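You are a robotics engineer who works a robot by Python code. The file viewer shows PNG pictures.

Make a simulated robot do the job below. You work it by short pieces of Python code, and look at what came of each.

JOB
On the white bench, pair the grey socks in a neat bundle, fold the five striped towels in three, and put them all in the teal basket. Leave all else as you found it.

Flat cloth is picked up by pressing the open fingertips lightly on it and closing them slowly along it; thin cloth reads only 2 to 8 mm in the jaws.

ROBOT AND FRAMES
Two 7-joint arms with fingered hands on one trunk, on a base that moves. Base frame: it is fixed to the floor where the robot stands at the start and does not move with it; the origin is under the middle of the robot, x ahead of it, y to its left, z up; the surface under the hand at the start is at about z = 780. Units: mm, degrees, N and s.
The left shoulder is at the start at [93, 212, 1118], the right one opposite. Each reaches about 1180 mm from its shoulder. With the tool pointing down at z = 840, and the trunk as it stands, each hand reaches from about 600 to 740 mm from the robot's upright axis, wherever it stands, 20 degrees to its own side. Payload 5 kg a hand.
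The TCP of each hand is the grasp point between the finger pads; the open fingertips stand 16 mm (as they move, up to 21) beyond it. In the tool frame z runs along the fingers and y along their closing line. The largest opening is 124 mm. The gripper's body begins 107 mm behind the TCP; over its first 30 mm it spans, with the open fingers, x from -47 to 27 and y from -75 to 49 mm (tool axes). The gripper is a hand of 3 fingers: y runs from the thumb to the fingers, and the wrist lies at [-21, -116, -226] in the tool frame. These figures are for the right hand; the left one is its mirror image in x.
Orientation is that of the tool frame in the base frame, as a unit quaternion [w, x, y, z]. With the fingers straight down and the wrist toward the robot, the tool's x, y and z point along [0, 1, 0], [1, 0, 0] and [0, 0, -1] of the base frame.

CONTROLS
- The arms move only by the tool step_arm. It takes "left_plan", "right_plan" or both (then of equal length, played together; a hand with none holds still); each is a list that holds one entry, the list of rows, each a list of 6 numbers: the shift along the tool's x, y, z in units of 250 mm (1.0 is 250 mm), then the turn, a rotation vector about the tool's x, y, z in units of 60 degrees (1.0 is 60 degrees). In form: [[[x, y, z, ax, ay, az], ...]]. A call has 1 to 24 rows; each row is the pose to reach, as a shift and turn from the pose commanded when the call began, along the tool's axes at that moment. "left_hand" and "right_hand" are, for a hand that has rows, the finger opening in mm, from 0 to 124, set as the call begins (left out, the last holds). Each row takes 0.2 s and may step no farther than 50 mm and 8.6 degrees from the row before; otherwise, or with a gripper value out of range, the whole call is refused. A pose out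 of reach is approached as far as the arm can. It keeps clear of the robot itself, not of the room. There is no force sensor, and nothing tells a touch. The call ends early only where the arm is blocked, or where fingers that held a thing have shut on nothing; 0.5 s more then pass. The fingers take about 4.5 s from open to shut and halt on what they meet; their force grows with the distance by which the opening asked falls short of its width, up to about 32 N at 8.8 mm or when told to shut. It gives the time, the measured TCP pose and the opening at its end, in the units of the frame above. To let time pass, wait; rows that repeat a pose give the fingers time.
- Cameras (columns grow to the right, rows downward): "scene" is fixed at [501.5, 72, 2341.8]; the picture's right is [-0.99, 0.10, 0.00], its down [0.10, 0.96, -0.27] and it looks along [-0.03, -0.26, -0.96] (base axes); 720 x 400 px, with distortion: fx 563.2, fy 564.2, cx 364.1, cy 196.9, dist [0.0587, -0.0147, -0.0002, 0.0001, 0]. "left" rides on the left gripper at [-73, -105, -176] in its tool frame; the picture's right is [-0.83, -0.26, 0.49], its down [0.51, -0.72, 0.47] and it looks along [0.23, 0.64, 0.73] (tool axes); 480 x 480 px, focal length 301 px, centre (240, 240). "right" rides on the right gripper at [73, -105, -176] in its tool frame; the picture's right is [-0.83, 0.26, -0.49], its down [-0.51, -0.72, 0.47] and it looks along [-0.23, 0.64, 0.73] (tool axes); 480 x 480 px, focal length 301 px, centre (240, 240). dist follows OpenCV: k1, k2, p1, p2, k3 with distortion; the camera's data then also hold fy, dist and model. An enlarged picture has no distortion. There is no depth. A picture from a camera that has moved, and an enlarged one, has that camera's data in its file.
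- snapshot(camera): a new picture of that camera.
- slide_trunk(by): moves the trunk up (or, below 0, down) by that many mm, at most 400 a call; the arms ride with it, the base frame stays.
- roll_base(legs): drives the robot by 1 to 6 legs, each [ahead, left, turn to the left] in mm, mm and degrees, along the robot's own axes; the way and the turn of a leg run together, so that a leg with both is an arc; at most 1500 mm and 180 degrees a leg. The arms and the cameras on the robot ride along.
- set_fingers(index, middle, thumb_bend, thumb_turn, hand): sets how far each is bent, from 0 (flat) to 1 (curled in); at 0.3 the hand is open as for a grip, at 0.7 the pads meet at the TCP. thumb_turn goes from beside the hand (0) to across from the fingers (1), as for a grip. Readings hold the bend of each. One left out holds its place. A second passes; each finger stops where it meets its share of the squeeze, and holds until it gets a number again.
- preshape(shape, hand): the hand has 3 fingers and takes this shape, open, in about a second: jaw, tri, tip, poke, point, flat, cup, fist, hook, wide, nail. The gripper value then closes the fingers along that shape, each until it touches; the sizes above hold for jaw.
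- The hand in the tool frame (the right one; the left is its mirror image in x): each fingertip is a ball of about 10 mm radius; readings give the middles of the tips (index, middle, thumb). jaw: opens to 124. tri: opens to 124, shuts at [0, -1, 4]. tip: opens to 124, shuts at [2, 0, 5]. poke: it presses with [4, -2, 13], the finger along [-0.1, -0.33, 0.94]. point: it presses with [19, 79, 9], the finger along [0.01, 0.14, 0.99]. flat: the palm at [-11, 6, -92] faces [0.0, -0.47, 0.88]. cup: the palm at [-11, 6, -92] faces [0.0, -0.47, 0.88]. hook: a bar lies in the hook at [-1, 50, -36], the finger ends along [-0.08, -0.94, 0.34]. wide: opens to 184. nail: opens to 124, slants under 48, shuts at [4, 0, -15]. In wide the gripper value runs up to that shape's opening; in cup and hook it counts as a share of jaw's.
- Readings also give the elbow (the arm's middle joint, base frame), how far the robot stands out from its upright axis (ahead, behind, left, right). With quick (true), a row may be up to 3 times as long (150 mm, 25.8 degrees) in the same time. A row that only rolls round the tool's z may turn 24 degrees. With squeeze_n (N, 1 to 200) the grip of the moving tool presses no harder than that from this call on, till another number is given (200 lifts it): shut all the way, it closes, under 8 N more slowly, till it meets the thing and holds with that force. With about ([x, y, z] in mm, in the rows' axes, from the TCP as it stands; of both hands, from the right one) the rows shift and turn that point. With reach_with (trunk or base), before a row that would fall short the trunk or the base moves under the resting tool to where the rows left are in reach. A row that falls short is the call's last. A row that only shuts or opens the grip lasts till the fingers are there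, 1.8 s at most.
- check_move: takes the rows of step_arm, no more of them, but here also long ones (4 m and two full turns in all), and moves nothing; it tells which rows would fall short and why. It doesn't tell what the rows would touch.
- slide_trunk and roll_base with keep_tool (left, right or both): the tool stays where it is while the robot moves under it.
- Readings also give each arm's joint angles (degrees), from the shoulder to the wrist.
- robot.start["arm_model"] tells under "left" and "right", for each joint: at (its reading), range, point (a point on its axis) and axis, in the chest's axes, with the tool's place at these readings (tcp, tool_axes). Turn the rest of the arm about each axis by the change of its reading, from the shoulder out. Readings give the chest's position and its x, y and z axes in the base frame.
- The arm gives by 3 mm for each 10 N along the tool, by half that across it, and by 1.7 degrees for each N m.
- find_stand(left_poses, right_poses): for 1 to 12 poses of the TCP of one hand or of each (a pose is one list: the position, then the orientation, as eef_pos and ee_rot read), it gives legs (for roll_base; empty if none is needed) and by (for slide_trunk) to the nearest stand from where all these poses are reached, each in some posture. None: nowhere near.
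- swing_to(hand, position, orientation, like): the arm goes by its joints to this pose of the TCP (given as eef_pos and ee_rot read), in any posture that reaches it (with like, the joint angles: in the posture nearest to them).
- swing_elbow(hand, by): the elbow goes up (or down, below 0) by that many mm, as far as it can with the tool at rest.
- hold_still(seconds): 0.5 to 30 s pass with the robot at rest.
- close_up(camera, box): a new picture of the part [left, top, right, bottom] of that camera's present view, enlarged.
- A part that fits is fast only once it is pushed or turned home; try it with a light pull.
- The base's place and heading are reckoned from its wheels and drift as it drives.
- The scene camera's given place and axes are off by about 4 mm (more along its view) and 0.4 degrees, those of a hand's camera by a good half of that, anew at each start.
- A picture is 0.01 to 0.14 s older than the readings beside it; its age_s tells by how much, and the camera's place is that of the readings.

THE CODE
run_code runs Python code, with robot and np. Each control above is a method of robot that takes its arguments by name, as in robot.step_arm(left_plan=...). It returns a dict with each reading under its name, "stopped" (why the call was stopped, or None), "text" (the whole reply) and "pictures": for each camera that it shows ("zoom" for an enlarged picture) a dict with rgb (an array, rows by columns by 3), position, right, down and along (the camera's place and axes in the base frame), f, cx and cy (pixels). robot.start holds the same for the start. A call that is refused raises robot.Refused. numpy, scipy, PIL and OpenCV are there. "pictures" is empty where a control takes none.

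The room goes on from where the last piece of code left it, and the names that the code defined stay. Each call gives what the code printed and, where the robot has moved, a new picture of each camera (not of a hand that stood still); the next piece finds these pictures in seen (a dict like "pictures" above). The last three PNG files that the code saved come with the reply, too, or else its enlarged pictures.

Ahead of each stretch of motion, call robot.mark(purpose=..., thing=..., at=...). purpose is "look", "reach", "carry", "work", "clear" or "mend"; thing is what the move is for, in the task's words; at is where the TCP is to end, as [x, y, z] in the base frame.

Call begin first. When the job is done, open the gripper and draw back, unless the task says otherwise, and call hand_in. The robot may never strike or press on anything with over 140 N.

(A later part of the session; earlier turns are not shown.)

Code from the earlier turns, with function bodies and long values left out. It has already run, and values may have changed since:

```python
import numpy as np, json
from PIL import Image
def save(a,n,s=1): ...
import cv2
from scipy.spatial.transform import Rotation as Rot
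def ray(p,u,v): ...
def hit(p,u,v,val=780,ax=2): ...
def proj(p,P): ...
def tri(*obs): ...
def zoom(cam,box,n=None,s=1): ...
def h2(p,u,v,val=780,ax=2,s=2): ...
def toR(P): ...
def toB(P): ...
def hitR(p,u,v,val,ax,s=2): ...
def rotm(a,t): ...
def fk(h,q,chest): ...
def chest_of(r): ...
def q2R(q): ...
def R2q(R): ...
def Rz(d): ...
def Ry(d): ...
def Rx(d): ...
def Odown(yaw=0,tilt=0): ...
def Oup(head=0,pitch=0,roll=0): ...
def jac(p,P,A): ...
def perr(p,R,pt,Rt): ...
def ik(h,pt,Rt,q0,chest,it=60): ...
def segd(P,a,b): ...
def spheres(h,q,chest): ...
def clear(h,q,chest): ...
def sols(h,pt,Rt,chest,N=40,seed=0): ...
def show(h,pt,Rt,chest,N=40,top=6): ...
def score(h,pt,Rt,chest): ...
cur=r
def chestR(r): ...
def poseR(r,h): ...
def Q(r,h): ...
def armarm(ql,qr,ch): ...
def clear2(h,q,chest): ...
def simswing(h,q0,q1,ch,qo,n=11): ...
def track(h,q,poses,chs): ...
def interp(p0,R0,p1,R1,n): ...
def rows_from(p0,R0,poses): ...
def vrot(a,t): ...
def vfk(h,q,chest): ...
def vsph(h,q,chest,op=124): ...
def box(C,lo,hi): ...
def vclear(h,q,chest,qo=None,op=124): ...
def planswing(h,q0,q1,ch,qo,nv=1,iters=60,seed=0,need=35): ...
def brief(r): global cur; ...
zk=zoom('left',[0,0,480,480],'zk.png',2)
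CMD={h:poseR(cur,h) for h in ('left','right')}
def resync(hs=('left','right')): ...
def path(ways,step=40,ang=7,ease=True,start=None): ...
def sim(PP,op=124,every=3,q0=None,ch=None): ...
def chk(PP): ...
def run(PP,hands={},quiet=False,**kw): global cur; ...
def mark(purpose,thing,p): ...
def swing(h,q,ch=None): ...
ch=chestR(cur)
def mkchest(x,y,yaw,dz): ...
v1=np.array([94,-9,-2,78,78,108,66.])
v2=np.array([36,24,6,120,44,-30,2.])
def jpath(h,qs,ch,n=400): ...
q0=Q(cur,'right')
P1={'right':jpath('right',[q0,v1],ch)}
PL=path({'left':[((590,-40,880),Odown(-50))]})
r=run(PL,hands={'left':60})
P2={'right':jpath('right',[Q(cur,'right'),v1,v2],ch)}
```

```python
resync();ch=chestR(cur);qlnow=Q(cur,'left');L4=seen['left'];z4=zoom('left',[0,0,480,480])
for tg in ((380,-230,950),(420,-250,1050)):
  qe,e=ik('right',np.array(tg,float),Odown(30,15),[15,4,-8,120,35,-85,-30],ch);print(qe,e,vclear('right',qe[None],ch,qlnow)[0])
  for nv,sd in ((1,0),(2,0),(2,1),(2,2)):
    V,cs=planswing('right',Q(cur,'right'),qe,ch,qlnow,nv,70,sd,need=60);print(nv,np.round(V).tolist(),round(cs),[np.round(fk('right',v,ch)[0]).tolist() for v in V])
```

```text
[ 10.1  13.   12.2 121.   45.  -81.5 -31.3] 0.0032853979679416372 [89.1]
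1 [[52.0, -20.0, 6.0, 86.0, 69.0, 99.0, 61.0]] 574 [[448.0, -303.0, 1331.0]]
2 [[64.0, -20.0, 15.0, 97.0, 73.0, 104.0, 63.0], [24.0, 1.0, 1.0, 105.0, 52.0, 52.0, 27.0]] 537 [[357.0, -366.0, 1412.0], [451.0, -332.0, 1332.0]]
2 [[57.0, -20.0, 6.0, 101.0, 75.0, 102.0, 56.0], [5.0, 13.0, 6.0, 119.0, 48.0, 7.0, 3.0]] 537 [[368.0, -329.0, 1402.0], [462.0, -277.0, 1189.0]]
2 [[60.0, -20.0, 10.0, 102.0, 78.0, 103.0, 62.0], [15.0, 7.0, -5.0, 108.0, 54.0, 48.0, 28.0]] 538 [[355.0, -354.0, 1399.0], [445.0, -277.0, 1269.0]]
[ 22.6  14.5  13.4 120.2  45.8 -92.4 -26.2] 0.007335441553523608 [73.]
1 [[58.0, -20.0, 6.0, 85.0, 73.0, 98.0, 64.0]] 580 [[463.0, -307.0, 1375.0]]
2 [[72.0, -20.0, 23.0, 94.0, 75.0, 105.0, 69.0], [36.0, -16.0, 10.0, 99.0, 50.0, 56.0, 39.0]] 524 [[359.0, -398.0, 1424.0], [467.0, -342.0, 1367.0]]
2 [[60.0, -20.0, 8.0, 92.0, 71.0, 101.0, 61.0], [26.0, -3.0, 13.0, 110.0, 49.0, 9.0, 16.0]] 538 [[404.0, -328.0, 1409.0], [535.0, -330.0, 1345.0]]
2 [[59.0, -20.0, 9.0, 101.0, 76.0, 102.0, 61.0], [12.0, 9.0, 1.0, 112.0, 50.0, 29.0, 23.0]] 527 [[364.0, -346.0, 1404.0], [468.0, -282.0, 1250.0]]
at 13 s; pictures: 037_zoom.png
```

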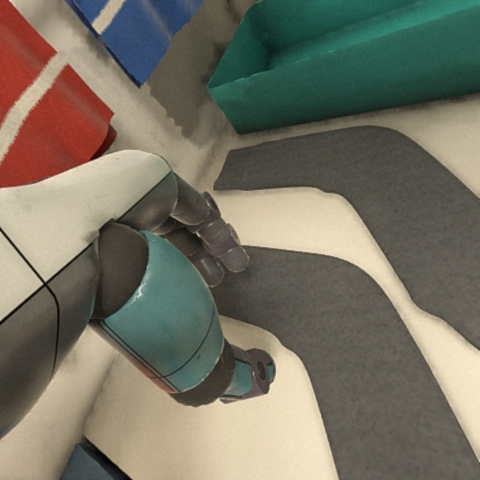

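```python
v1=np.array([52,-19,4,88,70,97,60.]);v2=np.array([12,10,10,120,45,-78,-31.])
simswing('right',Q(cur,'right'),v1,ch,qlnow,9);print();simswing('right',v1,v2,ch,qlnow,11)
print(fk('right',v2,ch)[1])
```

```text
0.0 tcp [ 302. -424. 1448.] dev 0 wr [ 185. -436. 1674.] elb [ 259.  -21. 1536.] (31, 'wall', 'fore0') (270, 'upper', 'elbow')
  0.1 tcp [ 300. -445. 1439.] dev 23 wr [ 226. -416. 1681.] elb [ 277.  -25. 1479.] (51, 'wall', 'h3') (238, 'fore220', 'elbow')
  0.2 tcp [ 302. -457. 1435.] dev 36 wr [ 275. -388. 1678.] elb [ 287.  -28. 1420.] (46, 'wall', 'tip') (201, 'fore220', 'elbow')
  0.4 tcp [ 310. -460. 1434.] dev 40 wr [ 329. -350. 1662.] elb [ 290.  -29. 1359.] (40, 'wall', 'tip') (168, 'fore160', 'elbow')
  0.5 tcp [ 327. -453. 1432.] dev 41 wr [ 385. -305. 1631.] elb [ 284.  -30. 1298.] (44, 'wall', 'tip') (146, 'fore160', 'elbow')
  0.6 tcp [ 351. -433. 1427.] dev 39 wr [ 438. -252. 1582.] elb [ 269.  -29. 1238.] (57, 'wall', 'tip') (141, 'fore160', 'elbow')
  0.8 tcp [ 381. -402. 1413.] dev 34 wr [ 483. -193. 1516.] elb [ 246.  -27. 1180.] (82, 'wall', 'tip') (148, 'cam', 'elbow')
  0.9 tcp [ 415. -358. 1389.] dev 23 wr [ 516. -129. 1434.] elb [ 216.  -25. 1125.] (89, 'towG', 'tip') (125, 'cam', 'fore360')
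  1.0 tcp [ 447. -302. 1350.] dev 0 wr [ 531.  -62. 1338.] elb [ 177.  -21. 1075.] (103, 'towG', 'tip') (74, 'fore0', 'fore160')

  0.0 tcp [ 447. -302. 1350.] dev 0 wr [ 531.  -62. 1338.] elb [ 177.  -21. 1075.] (103, 'towG', 'tip') (74, 'fore0', 'fore160')
  0.1 tcp [ 476. -337. 1383.] dev 56 wr [ 515.  -99. 1303.] elb [ 158.  -43. 1046.] (97, 'towG', 'tip') (72, 'cam', 'fore220')
  0.2 tcp [ 508. -346. 1409.] dev 96 wr [ 495. -133. 1270.] elb [ 136.  -65. 1019.] (99, 'wall', 'tip') (80, 'cam', 'fore160')
  0.3 tcp [ 542. -331. 1420.] dev 122 wr [ 471. -165. 1241.] elb [111. -87. 995.] (108, 'wall', 'tip') (97, 'cam', 'fore160')
  0.4 tcp [ 573. -299. 1408.] dev 139 wr [ 445. -194. 1215.] elb [  84. -109.  973.] (118, 'towF', 'tip') (125, 'cam', 'fore160')
  0.5 tcp [ 595. -258. 1370.] dev 156 wr [ 417. -220. 1193.] elb [  54. -132.  954.] (98, 'towF', 'tip') (157, 'cam', 'fore110')
  0.6 tcp [ 602. -218. 1307.] dev 175 wr [ 387. -243. 1174.] elb [  22. -154.  938.] (77, 'towF', 'tip') (189, 'cam', 'fore110')
  0.7 tcp [ 589. -187. 1224.] dev 174 wr [ 355. -264. 1159.] elb [ -11. -176.  926.] (76, 'towF', 'tip') (193, 'fore0', 'th')
  0.8 tcp [ 552. -170. 1131.] dev 144 wr [ 324. -281. 1148.] elb [ -45. -198.  917.] (99, 'towF', 'tip') (150, 'cam', 'th')
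  0.9 tcp [ 491. -171. 1041.] dev 85 wr [ 292. -296. 1140.] elb [ -79. -219.  911.] (113, 'towG', 'fore0') (142, 'cam', 'kn')
  1.0 tcp [ 408. -190.  964.] dev 0 wr [ 261. -307. 1135.] elb [-114. -241.  909.] (119, 'towG', 'fore0') (139, 'cam', 'kn')
[[-0.5  0.8  0.3]
 [ 0.9  0.5  0.2]
 [ 0.   0.3 -0.9]]
at 13 s; pictures: none, as the robot has not moved
```

```python
mark('reach','grey socks',(408,-190,964))
r=swing('right',v1)
if np.abs(Q(r,'right')-v1).max()<15 and not r['stopped']:
    r=swing('right',v2)
```

```text
Traceback (most recent call last):
  File "code28", line 2, in <module>
    r=swing('right',v1)
  File "code20", line 52, in swing
    r=robot.swing_to(hand=h,position=toB(p).tolist(),orientation=R2q(RM@R),like=[float(v) for v in q]);brief(r);resync([h]);return r
Refused: it found no way there; nothing moved
at 13 s; pictures: scene
```

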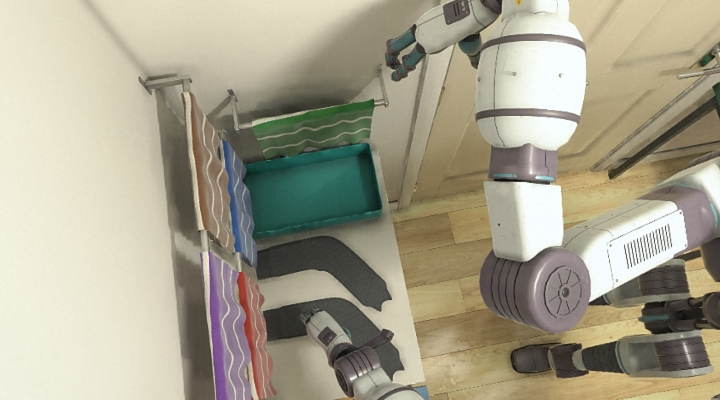

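```python
P1={'right':jpath('right',[Q(cur,'right'),v1],ch)};print(len(P1['right']));chk(P1);qq=sim(P1,every=2)
v1b=v1+0.3*(v2-v1)
P2={'right':jpath('right',[Q(cur,'right'),v1,v1b],ch)};print(len(P2['right']));chk(P2);qq=sim(P2,every=4)
```

```text
17
every row is in reach
right fingertips at the last pose, as now bent (base frame): [[464.0, -306.0, 1291.0], [488.0, -312.0, 1295.0], [464.0, -230.0, 1412.0]]
1 r [ 300. -445. 1439.] [109 -23  61 112  96 107  88] e 0 elb [ 277.  -25. 1478.] (51, 'wall', 'h3') 237
3 r [ 302. -458. 1435.] [101 -23  54 109  91 105  84] e 0 elb [ 286.  -24. 1424.] (46, 'wall', 'tip') 201
5 r [ 310. -460. 1434.] [ 94 -23  47 105  87 103  80] e 0 elb [ 288.  -21. 1369.] (40, 'wall', 'tip') 169
7 r [ 326. -453. 1432.] [ 86 -23  40 102  83 101  76] e 0 elb [ 283.  -18. 1312.] (43, 'wall', 'tip') 144
9 r [ 348. -437. 1428.] [ 79 -23  32  99  80  99  73] e 0 elb [ 270.  -14. 1257.] (55, 'wall', 'tip') 133
11 r [ 375. -409. 1417.] [ 71 -23  25  96  76  97  69] e 0 elb [ 251.   -8. 1203.] (76, 'wall', 'tip') 138
13 r [ 405. -372. 1397.] [ 63 -23  18  92  72  95  66] e 0 elb [ 224.   -3. 1151.] (90, 'towG', 'tip') 128
15 r [ 435. -324. 1366.] [ 56 -23  11  89  68  94  63] e 0 elb [ 190.    4. 1103.] (94, 'towG', 'tip') 88
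16 r [ 447. -302. 1351.] [ 52 -23   9  88  66  93  62] e 0 elb [ 174.    8. 1085.] (103, 'towG', 'tip') 71
25
right hand would fall short: row 23, 24 (row 23: joint 2, 5 at its end (1 is at the shoulder); short by 6.0 mm and 133.0 degrees; another posture of the arm reaches the last pose; with reach_with the robot looks for a place from which the rows are in reach)
right fingertips at the last pose, as now bent (base frame): [[557.0, -359.0, 1413.0], [579.0, -358.0, 1402.0], [571.0, -218.0, 1436.0]]
3 r [ 302. -458. 1435.] [101 -23  54 109  91 105  84] e 0 elb [ 286.  -24. 1424.] (46, 'wall', 'tip') 201
7 r [ 326. -453. 1432.] [ 86 -23  40 102  83 101  76] e 0 elb [ 283.  -18. 1312.] (43, 'wall', 'tip') 144
11 r [ 375. -409. 1417.] [ 71 -23  25  96  76  97  69] e 0 elb [ 251.   -8. 1203.] (76, 'wall', 'tip') 138
15 r [ 435. -324. 1366.] [ 56 -23  11  89  68  94  63] e 0 elb [ 190.    4. 1103.] (94, 'towG', 'tip') 88
19 r [ 483. -341. 1390.] [ 47 -16   6  92  66  75  49] e 0 elb [ 153.  -42. 1041.] (103, 'towG', 'tip') 73
23 r [ 531. -338. 1419.] [41 -8  2 97 67 53 34] e 0 elb [ 118. -105.  998.] (102, 'wall', 'tip') 96
24 r [ 542. -331. 1420.] [40 -6  2 98 68 48 30] e 0 elb [ 109. -119.  990.] (108, 'wall', 'tip') 105
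at 13 s; pictures: scene
```

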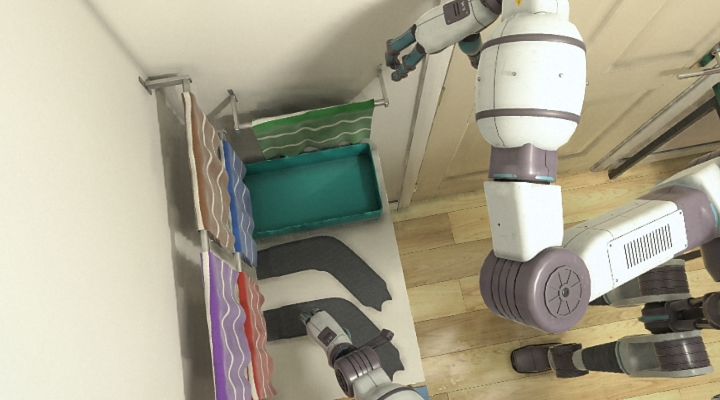

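```python
R0=CMD['right'][1]
print([round(np.degrees(Rot.from_matrix(R0.T@R).magnitude())) for p,R in P2['right']])
def rows_from(p0,R0,poses):
    out=[];prev=np.zeros(3)
    for p,R in poses:
        v=np.degrees(Rot.from_matrix(R0.T@R).as_rotvec());a=np.linalg.norm(v)
        if a>90:
            w=v*(1-360/a)
            if np.linalg.norm(w-prev)<np.linalg.norm(v-prev): v=w
        prev=v;out.append([*(R0.T@(np.array(p)-p0)/250).tolist(),*(v/60).tolist()])
    return out
chk(P2)
P3={'right':jpath('right',[Q(cur,'right'),v1,v2],ch)};print(len(P3['right']),[round(np.degrees(Rot.from_matrix(R0.T@R).magnitude())) for p,R in P3['right']]);chk(P3);qq=sim(P3,every=3)
```

```text
[8, 15, 23, 31, 39, 46, 54, 62, 70, 77, 85, 92, 100, 108, 116, 123, 131, 139, 146, 154, 161, 169, 177, 176, 169]
every row is in reach
right fingertips at the last pose, as now bent (base frame): [[557.0, -359.0, 1413.0], [579.0, -358.0, 1402.0], [571.0, -218.0, 1436.0]]
46 [8, 15, 23, 31, 39, 46, 54, 62, 70, 77, 85, 92, 100, 108, 116, 123, 131, 139, 147, 155, 162, 170, 178, 174, 166, 158, 151, 143, 135, 127, 119, 111, 104, 97, 90, 83, 76, 70, 63, 57, 52, 47, 43, 41, 40, 40]
right hand would fall short: row 19 (row 19: the arm would meet the other arm; short by 42.0 mm and 246.0 degrees; another posture of the arm reaches the last pose; with reach_with the robot looks for a place from which the rows are in reach)
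right fingertips at the last pose, as now bent (base frame): [[473.0, -113.0, 984.0], [489.0, -133.0, 983.0], [367.0, -197.0, 937.0]]
2 r [ 300. -453. 1436.] [105 -23  58 111  94 106  86] e 0 elb [ 282.  -24. 1452.] (52, 'wall', 'tip') 219
5 r [ 310. -460. 1434.] [ 94 -23  47 105  87 103  80] e 0 elb [ 288.  -21. 1369.] (40, 'wall', 'tip') 169
8 r [ 336. -446. 1431.] [ 83 -23  36 101  81 100  75] e 0 elb [ 277.  -15. 1285.] (48, 'wall', 'tip') 136
11 r [ 375. -409. 1417.] [ 71 -23  25  96  76  97  69] e 0 elb [ 251.   -8. 1203.] (76, 'wall', 'tip') 138
14 r [ 421. -349. 1383.] [ 60 -23  15  91  70  94  65] e 0 elb [ 208.    2. 1127.] (89, 'towG', 'tip') 110
17 r [ 461. -323. 1367.] [ 50 -21   8  90  66  85  57] e 0 elb [ 166.  -10. 1067.] (92, 'towG', 'tip') 72
20 r [ 497. -346. 1401.] [ 45 -14   5  93  66  68  45] e 0 elb [ 144.  -60. 1028.] (103, 'wall', 'tip') 77
23 r [ 534. -336. 1419.] [41 -8  2 97 67 52 33] e 0 elb [ 116. -108.  996.] (104, 'wall', 'tip') 98
26 r [ 568. -306. 1413.] [ 36  -2   1 100  69  36  20] e 0 elb [  85. -150.  972.] (121, 'towG', 'h3') 132
29 r [ 593. -264. 1377.] [ 32   1   2 104  72  18   5] e 0 elb [  52. -174.  954.] (101, 'towF', 'tip') 163
32 r [ 602. -222. 1315.] [ 29  -7  12 107  69 -11 -11] e 0 elb [  34. -112.  945.] (79, 'towF', 'tip') 176
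35 r [ 592. -190. 1236.] [ 26  -5  12 110  56 -28 -10] e 0 elb [   4. -131.  931.] (74, 'towF', 'tip') 198
38 r [ 560. -171. 1146.] [ 21   3   9 113  50 -41 -12] e 0 elb [ -38. -189.  918.] (94, 'towF', 'tip') 155
41 r [ 498. -170. 1050.] [ 16  13   5 116  48 -54 -15] e 0 elb [ -87. -265.  919.] (113, 'towG', 'fore0') 146
44 r [ 413. -189.  967.] [ 11  24   1 120  49 -66 -20] e 0 elb [-133. -344.  940.] (101, 'wall', 'elbow') 137
45 r [ 408. -190.  964.] [ 11  24   1 120  49 -67 -20] e 0 elb [-135. -347.  942.] (98, 'wall', 'elbow') 139
at 13 s; pictures: scene
```

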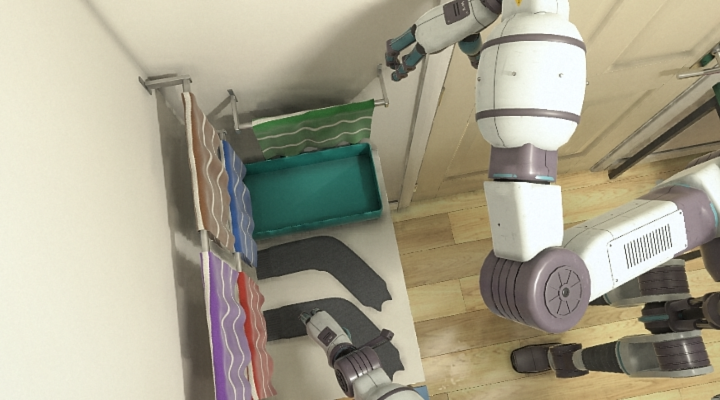

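```python
PA={'right':P3['right'][:21]}
mark('reach','grey socks',(408,-190,964))
r=run(PA)
PB={'right':P3['right'][21:]}
chk(PB);sim(PB)
```

```text
t 18.0 stopped: None | base [-169.1, 50.6, -0.2] trunk [-559.0, 5.0]
  left pR [592.6 -40.3 884.8] z [0.01, -0.0, -1.0] y [0.64, -0.77, 0.01] open 60.5 q [  98   20 -125   79   75  -21   31] elb [ 329.  372. 1353.]
  right pR [ 496.9 -346.6 1401.3] z [0.12, -0.57, 0.81] y [-0.1, -0.82, -0.57] open 123.9 q [ 49  10 -21  93  91  94  39] elb [ 152. -247. 1039.]
every row is in reach
right fingertips at the last pose, as now bent (base frame): [[473.0, -113.0, 984.0], [489.0, -133.0, 983.0], [367.0, -197.0, 937.0]]
2 r [ 534. -336. 1419.] [ 46  19 -25  97  94  81  28] e 0 elb [ 121. -312. 1035.] (104, 'wall', 'tip') 149
5 r [ 568. -306. 1413.] [ 44  27 -29 100  98  69  16] e 0 elb [  88. -372. 1043.] (73, 'wall', 'elbow') 160
8 r [ 593. -264. 1377.] [ 43  36 -34 104 104  56   3] e 0 elb [  55. -428. 1061.] (17, 'wall', 'elbow') 171
11 r [ 602. -222. 1315.] [ 42  44 -40 107 111  45 -11] e 0 elb [  25. -477. 1090.] (-32, 'wall', 'elbow') 190
14 r [ 592. -190. 1236.] [ 44  51 -47 110 122  36 -28] e 0 elb [   1. -520. 1130.] (-75, 'wall', 'elbow') 198
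17 r [ 560. -171. 1146.] [ 50  59 -59 113 137  28 -47] e 0 elb [ -15. -556. 1184.] (-111, 'wall', 'elbow') 155
20 r [ 498. -170. 1050.] [ 64  66 -80 117 159  22 -74] e 0 elb [ -20. -584. 1254.] (-139, 'wall', 'elbow') 146
23 r [ 413. -189.  967.] [ 109   63 -137  120  164   20  -74] e 0 elb [  29. -580. 1394.] (-135, 'wall', 'elbow') 137
24 r [ 408. -190.  964.] [ 110   63 -139  120  164   20  -75] e 0 elb [  31. -579. 1399.] (-134, 'wall', 'elbow') 138
at 18 s; pictures: scene, right
```

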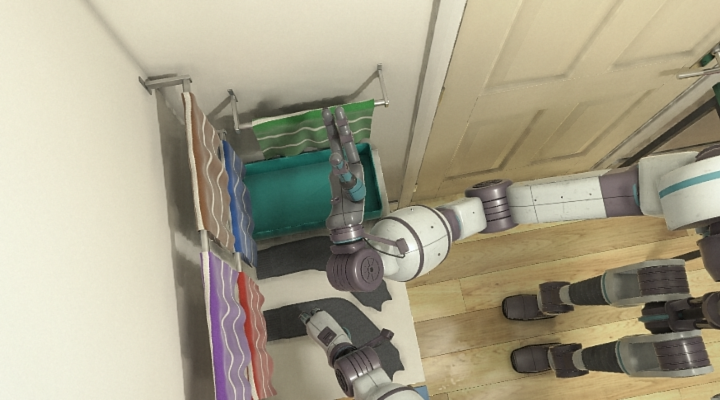

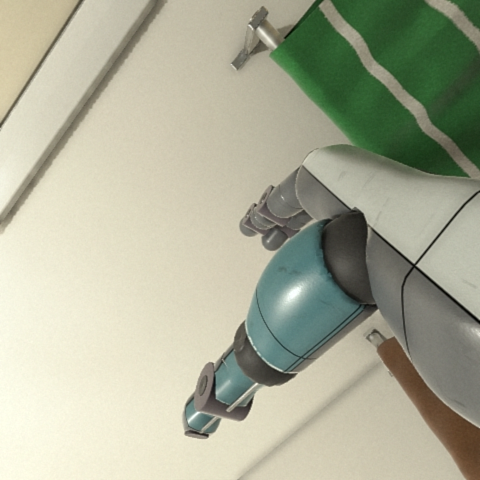

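```python
R1=seen['right'];resync();ch=chestR(cur)
for v in (v2,np.array([14,6,8,118,50,-70,-30.])):
    simswing('right',Q(cur,'right'),v,ch,Q(cur,'left'),11);print()
```

```text
0.0 tcp [ 497. -346. 1401.] dev 0 wr [ 502. -122. 1280.] elb [ 152. -248. 1039.] (102, 'wall', 'tip') (126, 'cam', 'fore160')
  0.1 tcp [ 523. -329. 1428.] dev 41 wr [ 485. -141. 1262.] elb [ 130. -247. 1019.] (112, 'wall', 'tip') (132, 'cam', 'fore160')
  0.2 tcp [ 546. -299. 1442.] dev 79 wr [ 466. -160. 1244.] elb [ 107. -247. 1000.] (139, 'wall', 'tip') (141, 'cam', 'fore110')
  0.3 tcp [ 566. -260. 1437.] dev 116 wr [ 446. -179. 1227.] elb [  83. -246.  983.] (129, 'towF', 'tip') (153, 'cam', 'fore110')
  0.4 tcp [ 581. -218. 1410.] dev 152 wr [ 424. -199. 1210.] elb [  57. -246.  967.] (112, 'towF', 'tip') (165, 'cam', 'fore0')
  0.5 tcp [ 589. -180. 1361.] dev 179 wr [ 401. -218. 1194.] elb [  30. -245.  953.] (95, 'towF', 'tip') (176, 'cam', 'fore0')
  0.6 tcp [ 587. -152. 1294.] dev 189 wr [ 376. -237. 1179.] elb [   3. -244.  940.] (87, 'towF', 'tip') (189, 'fore0', 'th')
  0.7 tcp [ 570. -139. 1212.] dev 177 wr [ 349. -256. 1166.] elb [ -25. -243.  929.] (92, 'towF', 'tip') (158, 'cam', 'th')
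  0.8 tcp [ 536. -141. 1123.] dev 141 wr [ 321. -274. 1154.] elb [ -54. -243.  921.] (116, 'towF', 'tip') (128, 'cam', 'th')
  0.9 tcp [ 482. -159. 1037.] dev 82 wr [ 292. -291. 1143.] elb [ -84. -242.  914.] (117, 'towG', 'fore0') (125, 'cam', 'kn')
  1.0 tcp [ 408. -190.  963.] dev 0 wr [ 261. -307. 1134.] elb [-114. -241.  908.] (119, 'towG', 'fore0') (139, 'cam', 'kn')

  0.0 tcp [ 497. -346. 1401.] dev 0 wr [ 502. -122. 1280.] elb [ 152. -248. 1039.] (102, 'wall', 'tip') (126, 'cam', 'fore160')
  0.1 tcp [ 524. -328. 1426.] dev 41 wr [ 486. -136. 1263.] elb [ 132. -244. 1019.] (114, 'wall', 'tip') (129, 'cam', 'fore160')
  0.2 tcp [ 548. -297. 1438.] dev 80 wr [ 469. -151. 1246.] elb [ 111. -240. 1001.] (141, 'wall', 'tip') (134, 'cam', 'fore110')
  0.3 tcp [ 568. -258. 1435.] dev 118 wr [ 451. -166. 1229.] elb [  88. -236.  984.] (127, 'towF', 'tip') (142, 'cam', 'fore110')
  0.4 tcp [ 583. -216. 1413.] dev 151 wr [ 431. -182. 1212.] elb [  65. -233.  968.] (109, 'towF', 'tip') (152, 'cam', 'fore0')
  0.5 tcp [ 592. -175. 1372.] dev 173 wr [ 410. -198. 1196.] elb [  40. -229.  954.] (93, 'towF', 'tip') (159, 'cam', 'fore0')
  0.6 tcp [ 592. -142. 1314.] dev 179 wr [ 387. -214. 1181.] elb [  15. -225.  941.] (84, 'towF', 'tip') (170, 'cam', 'fore0')
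  0.7 tcp [ 579. -119. 1242.] dev 165 wr [ 363. -230. 1166.] elb [ -12. -220.  930.] (87, 'towF', 'tip') (146, 'fore0', 'th')
  0.8 tcp [ 552. -109. 1160.] dev 131 wr [ 338. -246. 1152.] elb [ -39. -216.  920.] (104, 'towF', 'tip') (113, 'cam', 'th')
  0.9 tcp [ 508. -114. 1077.] dev 75 wr [ 311. -262. 1139.] elb [ -66. -212.  912.] (138, 'towG', 'fore0') (99, 'cam', 'th')
  1.0 tcp [ 447. -131. 1000.] dev 0 wr [ 283. -277. 1128.] elb [ -95. -208.  906.] (134, 'towG', 'fore0') (86, 'cam', 'kn')
at 18 s; pictures: none, as the robot has not moved
```

```python
mark('reach','grey socks',(408,-190,964))
r=swing('right',v2)
```

```text
t 22.8 stopped: None | base [-169.1, 50.6, -0.2] trunk [-559.0, 5.0]
  left pR [592.8 -40.3 884.3] z [0.01, -0.0, -1.0] y [0.64, -0.77, 0.01] open 60.5 q [  98   20 -125   79   75  -21   31] elb [ 329.  372. 1353.]
  right pR [ 407.8 -190.3  962.9] z [0.28, 0.19, -0.94] y [0.81, 0.47, 0.34] open 123.9 q [ 12  37  -8 120  51 -56 -10] elb [-139. -431.  991.]
at 23 s; pictures: scene, right
```

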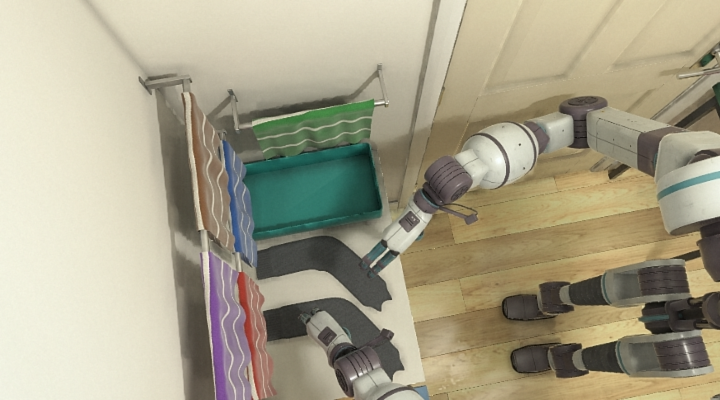

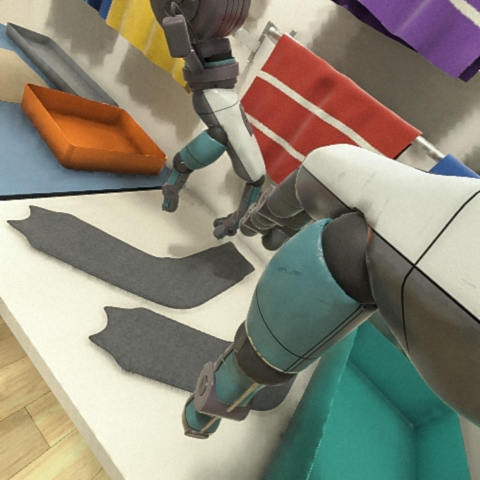

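```python
resync()
z5=zoom('right',[0,120,300,420],'z5.png',2)
z6=zoom('right',[220,0,480,260],'z6.png',2)
z7=zoom('scene',[200,228,500,395],'z7.png',2)
save(z4['rgb'],'z4.png',2)
```

```text
at 23 s; pictures: z6.png, z7.png, z4.png
```

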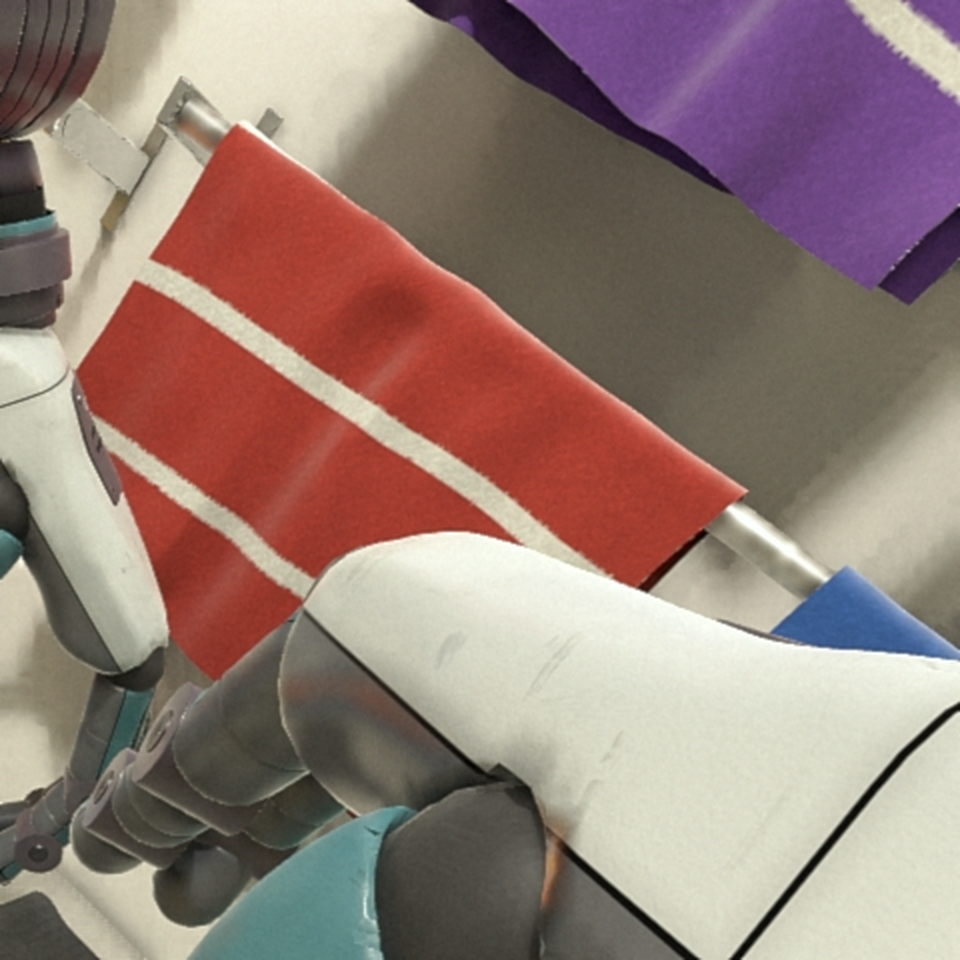

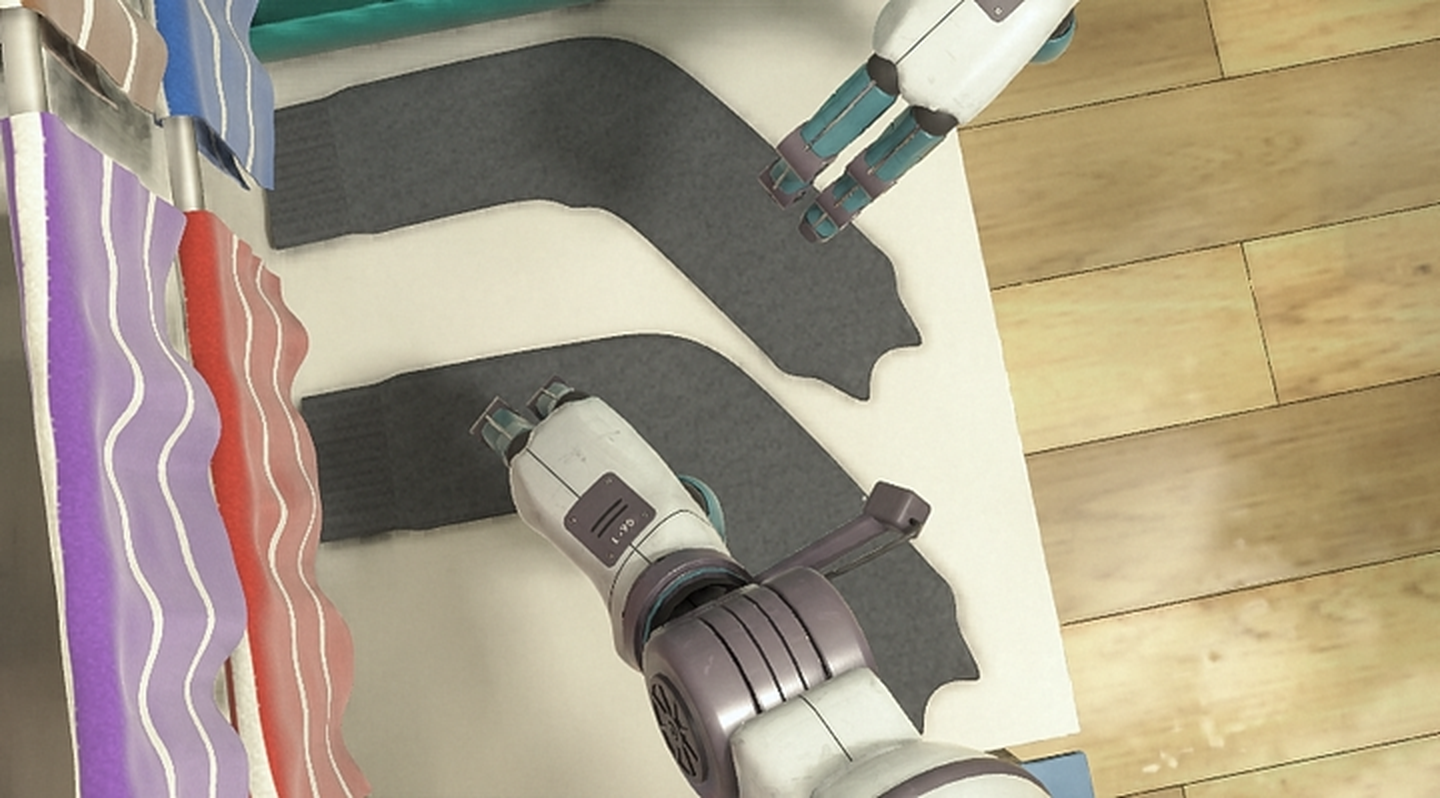

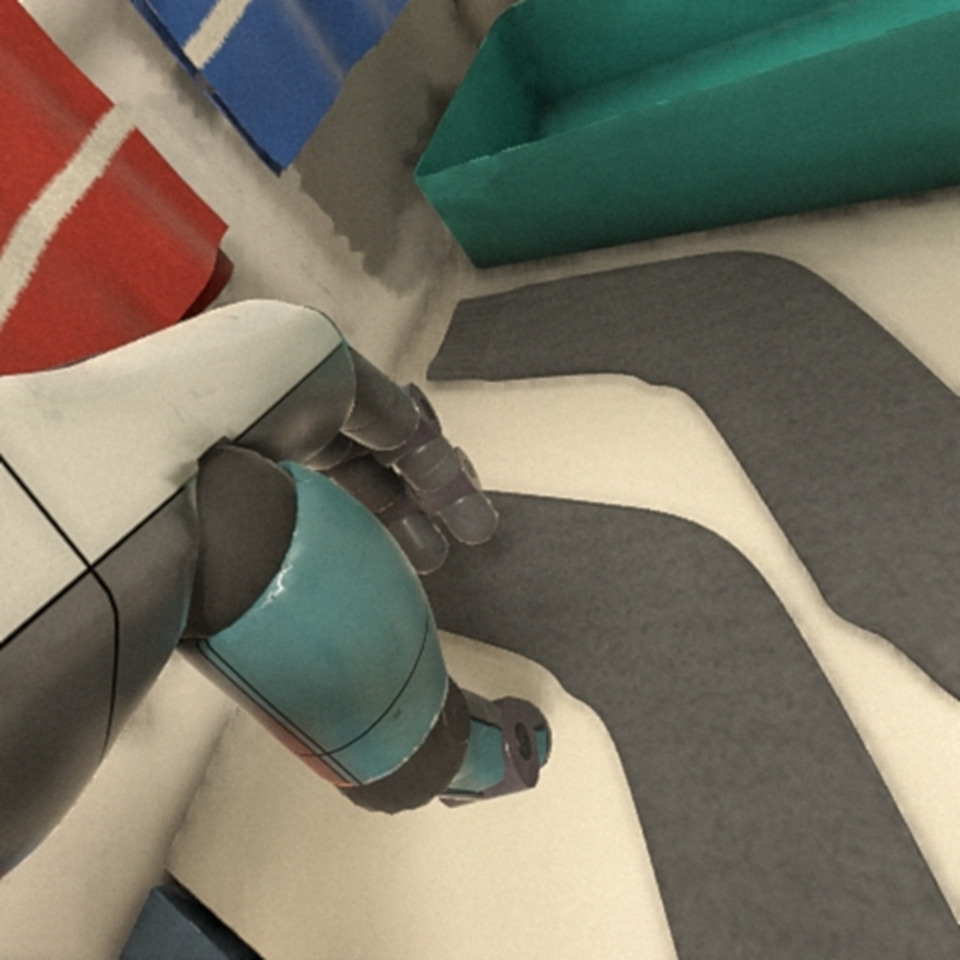

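View /workdir/runs/start0/z5.png

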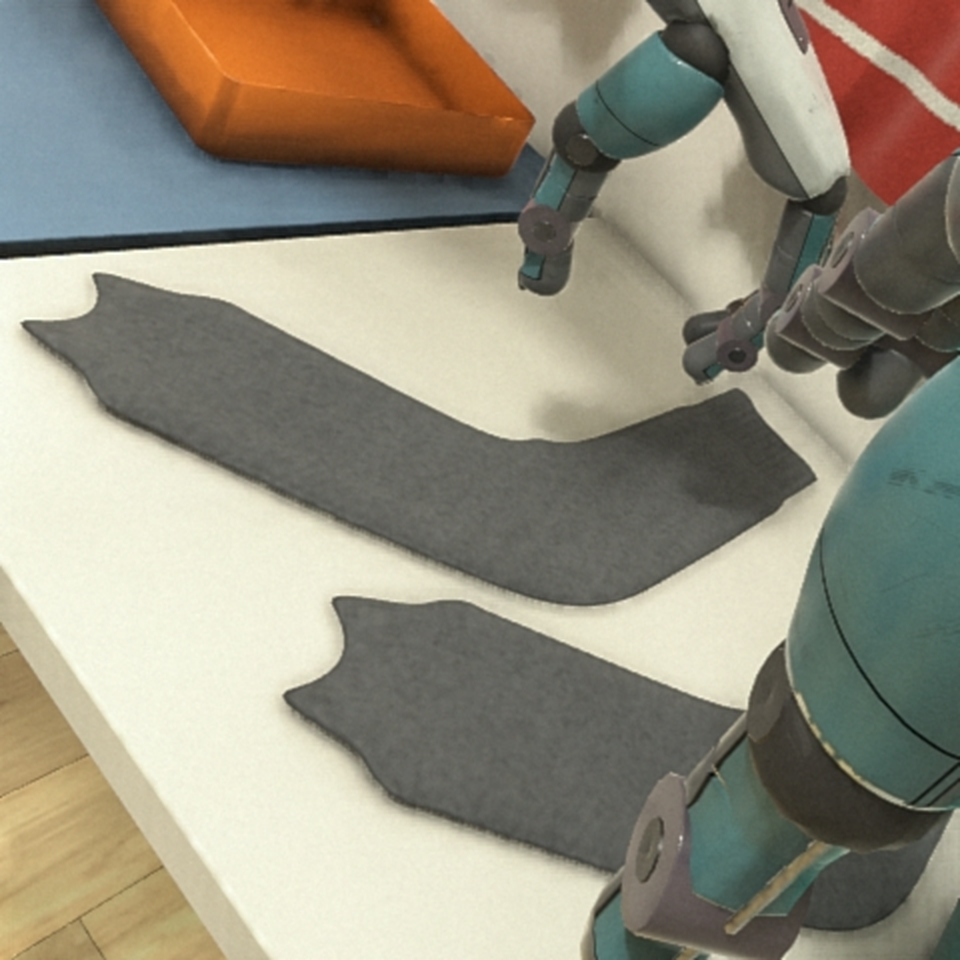

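```python
OB={'Rc1':[(zk,626,243),(z4,427,377),(z7,276,249)],
'Rc2':[(zk,700,189),(z4,461,300)],
'Lc1':[(zk,549,308),(z5,816,479),(z7,302,398)],
'Lc2':[(zk,477,357),(z5,738,389),(z7,322,542)],
'toeA':[(zk,761,662),(z5,284,695),(z7,920,344)],
'toeB':[(zk,682,631),(z5,334,598),(z7,867,400)],
'LtoeA':[(z5,21,324),(z7,978,679)],'LtoeB':[(z5,94,274),(z7,921,735)],
'blue':[(zk,571,62),(z4,285,168),(z7,273,189)],
'red':[(zk,506,103),(z4,227,230),(z7,279,277)],
'rim':[(zk,717,67),(z4,416,177)],
'base':[(zk,736,165),(z4,478,267)],
'redrail':[(z6,745,494),(z7,200,211)],'purple':[(z6,874,290),(z7,185,214)],'bluerail':[(z6,847,567),(z7,178,116)]}
good=[]
for n,o in OB.items():
    oo=[(p,u/2,v/2) for p,u,v in o];hh=[x for x in oo if x[0] is not z7]
    s='%-7s'%n
    if len(hh)>1:
        X,e=tri(*hh);s+=' hand %s %s'%(toR(X),e)
        if len(hh)<len(oo): s+=' scene off %s'%(toR(X)-toR(hit(*oo[-1],X[2])));good.append((X,oo[-1]))
    else: X,e=tri(*oo);s+=' all %s %s'%(toR(X),e)
    print(s)
```

```text
Rc1     hand [ 775.7 -216.8  788.6] [0.6, 0.6] scene off [16.9 -9.4  0. ]
Rc2     hand [ 779.2 -294.5  785.2] [0.1, 0.1]
Lc1     hand [ 777.  -125.7  773.2] [7.7, 7.7] scene off [19.4 -2.4  0. ]
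Lc2     hand [782.7 -43.7 774.7] [6.6, 6.6] scene off [25.9 -1.3  0. ]
toeA    hand [412.6 -94.6 782.9] [4.9, 4.9] scene off [ 5.9 -4.6  0. ]
toeB    hand [451.2 -67.3 778.7] [4.8, 4.8] scene off [ 9.3 -2.4  0. ]
LtoeA   all [411.1  93.6 782.2] [1.4, 1.4]
LtoeB   all [447.6 116.7 782.8] [1.6, 1.6]
blue    hand [ 745.3 -220.9  960.7] [0.0, 0.0] scene off [16.9 -9.5 -0. ]
red     hand [ 749.5 -172.7  966. ] [0.4, 0.4] scene off [19.2 -7.   0. ]
rim     hand [ 778.8 -331.4  871.2] [0.5, 0.5]
base    hand [ 775.9 -328.3  785.6] [0.1, 0.1]
redrail all [ 734.3 -179.7 1132.2] [2.5, 2.5]
purple  all [ 727.6 -166.2 1200.6] [1.1, 1.1]
bluerail all [ 738.6 -223.8 1132.5] [2.3, 2.3]
at 23 s; pictures: none, as the robot has not moved
```

```python
for n,o in OB.items():
    if n[0] in 'RLt': print(n,[('L' if p in (zk,z4) else 'R' if p is z5 else 'S') if False else None for p,u,v in o[:0]],[hitR(p,u,v,785,2)[:2] for p,u,v in o])
def topview(p,z=785,x=(330,830),y=(-345,155),s=2,off=(0,0,0)):
    xs=np.arange(x[1],x[0],-1/s);ys=np.arange(y[1],y[0],-1/s);Xg,Yg=np.meshgrid(xs,ys,indexing='ij')
    P=toB(np.stack([Xg.ravel(),Yg.ravel(),np.full(Xg.size,z)],1)-np.array(off));uv=proj(p,P).astype(np.float32)-0.5
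    uv[((P-p['position'])@p['along'])<10]=-1
    im=cv2.remap(np.ascontiguousarray(p['rgb']),uv[:,0].reshape(Xg.shape),uv[:,1].reshape(Xg.shape),cv2.INTER_CUBIC)
    for X in range(int(np.ceil(x[0]/50)*50),x[1],50):
        v=int((x[1]-X)*s);im[v:v+1,::3]=(255,255,0);cv2.putText(im,str(X),(2,v-2),0,.45,(255,0,0),1)
    for Y in range(int(np.ceil(y[0]/50)*50),y[1],50):
        u=int((y[1]-Y)*s);im[::3,u:u+1]=(255,255,0);cv2.putText(im,str(Y),(u+2,12),0,.45,(255,0,0),1)
    return im
SOFF=np.array([10,-6,0.])
save(np.hstack([topview(z7,off=SOFF,s=1.4),topview(z4,s=1.4),topview(z5,s=1.4)]),'tv.png')
```

```text
Rc1 [] [array([ 781.3, -218.3]), array([ 778.9, -219. ]), array([ 759.4, -207.9])]
Rc2 [] [array([ 779.7, -294.7]), array([ 779.3, -294.5])]
Lc1 [] [array([ 772.7, -129.1]), array([ 745.3, -126.2]), array([ 755.7, -122.1])]
Lc2 [] [array([778.5, -48.1]), array([754.9, -47.6]), array([755.1, -41.9])]
toeA [] [array([416.3, -97.4]), array([407. , -93.1]), array([406.9, -89.8])]
toeB [] [array([453.1, -70.3]), array([442.5, -68. ]), array([442.2, -64.5])]
LtoeA [] [array([410.6,  90. ]), array([410. ,  94.3])]
LtoeB [] [array([447.4, 113.4]), array([446.4, 117.5])]
at 23 s; pictures: none, as the robot has not moved
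```

```python
def tipsB(r,h):
    p=np.array(r[h+'_eef_pos']);R=q2R(r[h+'_ee_rot']);return np.array([p+R@np.array(t) for t in r[h+'_fingertips']])
def overlay(p,pts,s=2,rad=10,col=(255,0,0),im=None):
    if im is None: im=np.array(Image.fromarray(p['rgb']).resize((int(p['rgb'].shape[1]*s),int(p['rgb'].shape[0]*s)),Image.LANCZOS))
    for P in np.atleast_2d(pts):
        d=(P-p['position'])@p['along']
        if d>20:
            uv=proj(p,P)[0]*s;cv2.circle(im,(int(round(uv[0])),int(round(uv[1]))),max(2,int(round(rad*p['f']*s/d))),col,1,cv2.LINE_AA)
    return im
T=np.vstack([tipsB(cur,'left'),tipsB(cur,'right')])
a=zoom('right',[140,150,300,310]);b=zoom('left',[160,190,360,390]);c=zoom('scene',[280,240,420,340])
save(overlay(a,T),'a.png');save(overlay(b,T),'b.png');save(overlay(c,T),'c.png')
```

```text
at 23 s; pictures: a.png, b.png, c.png
```

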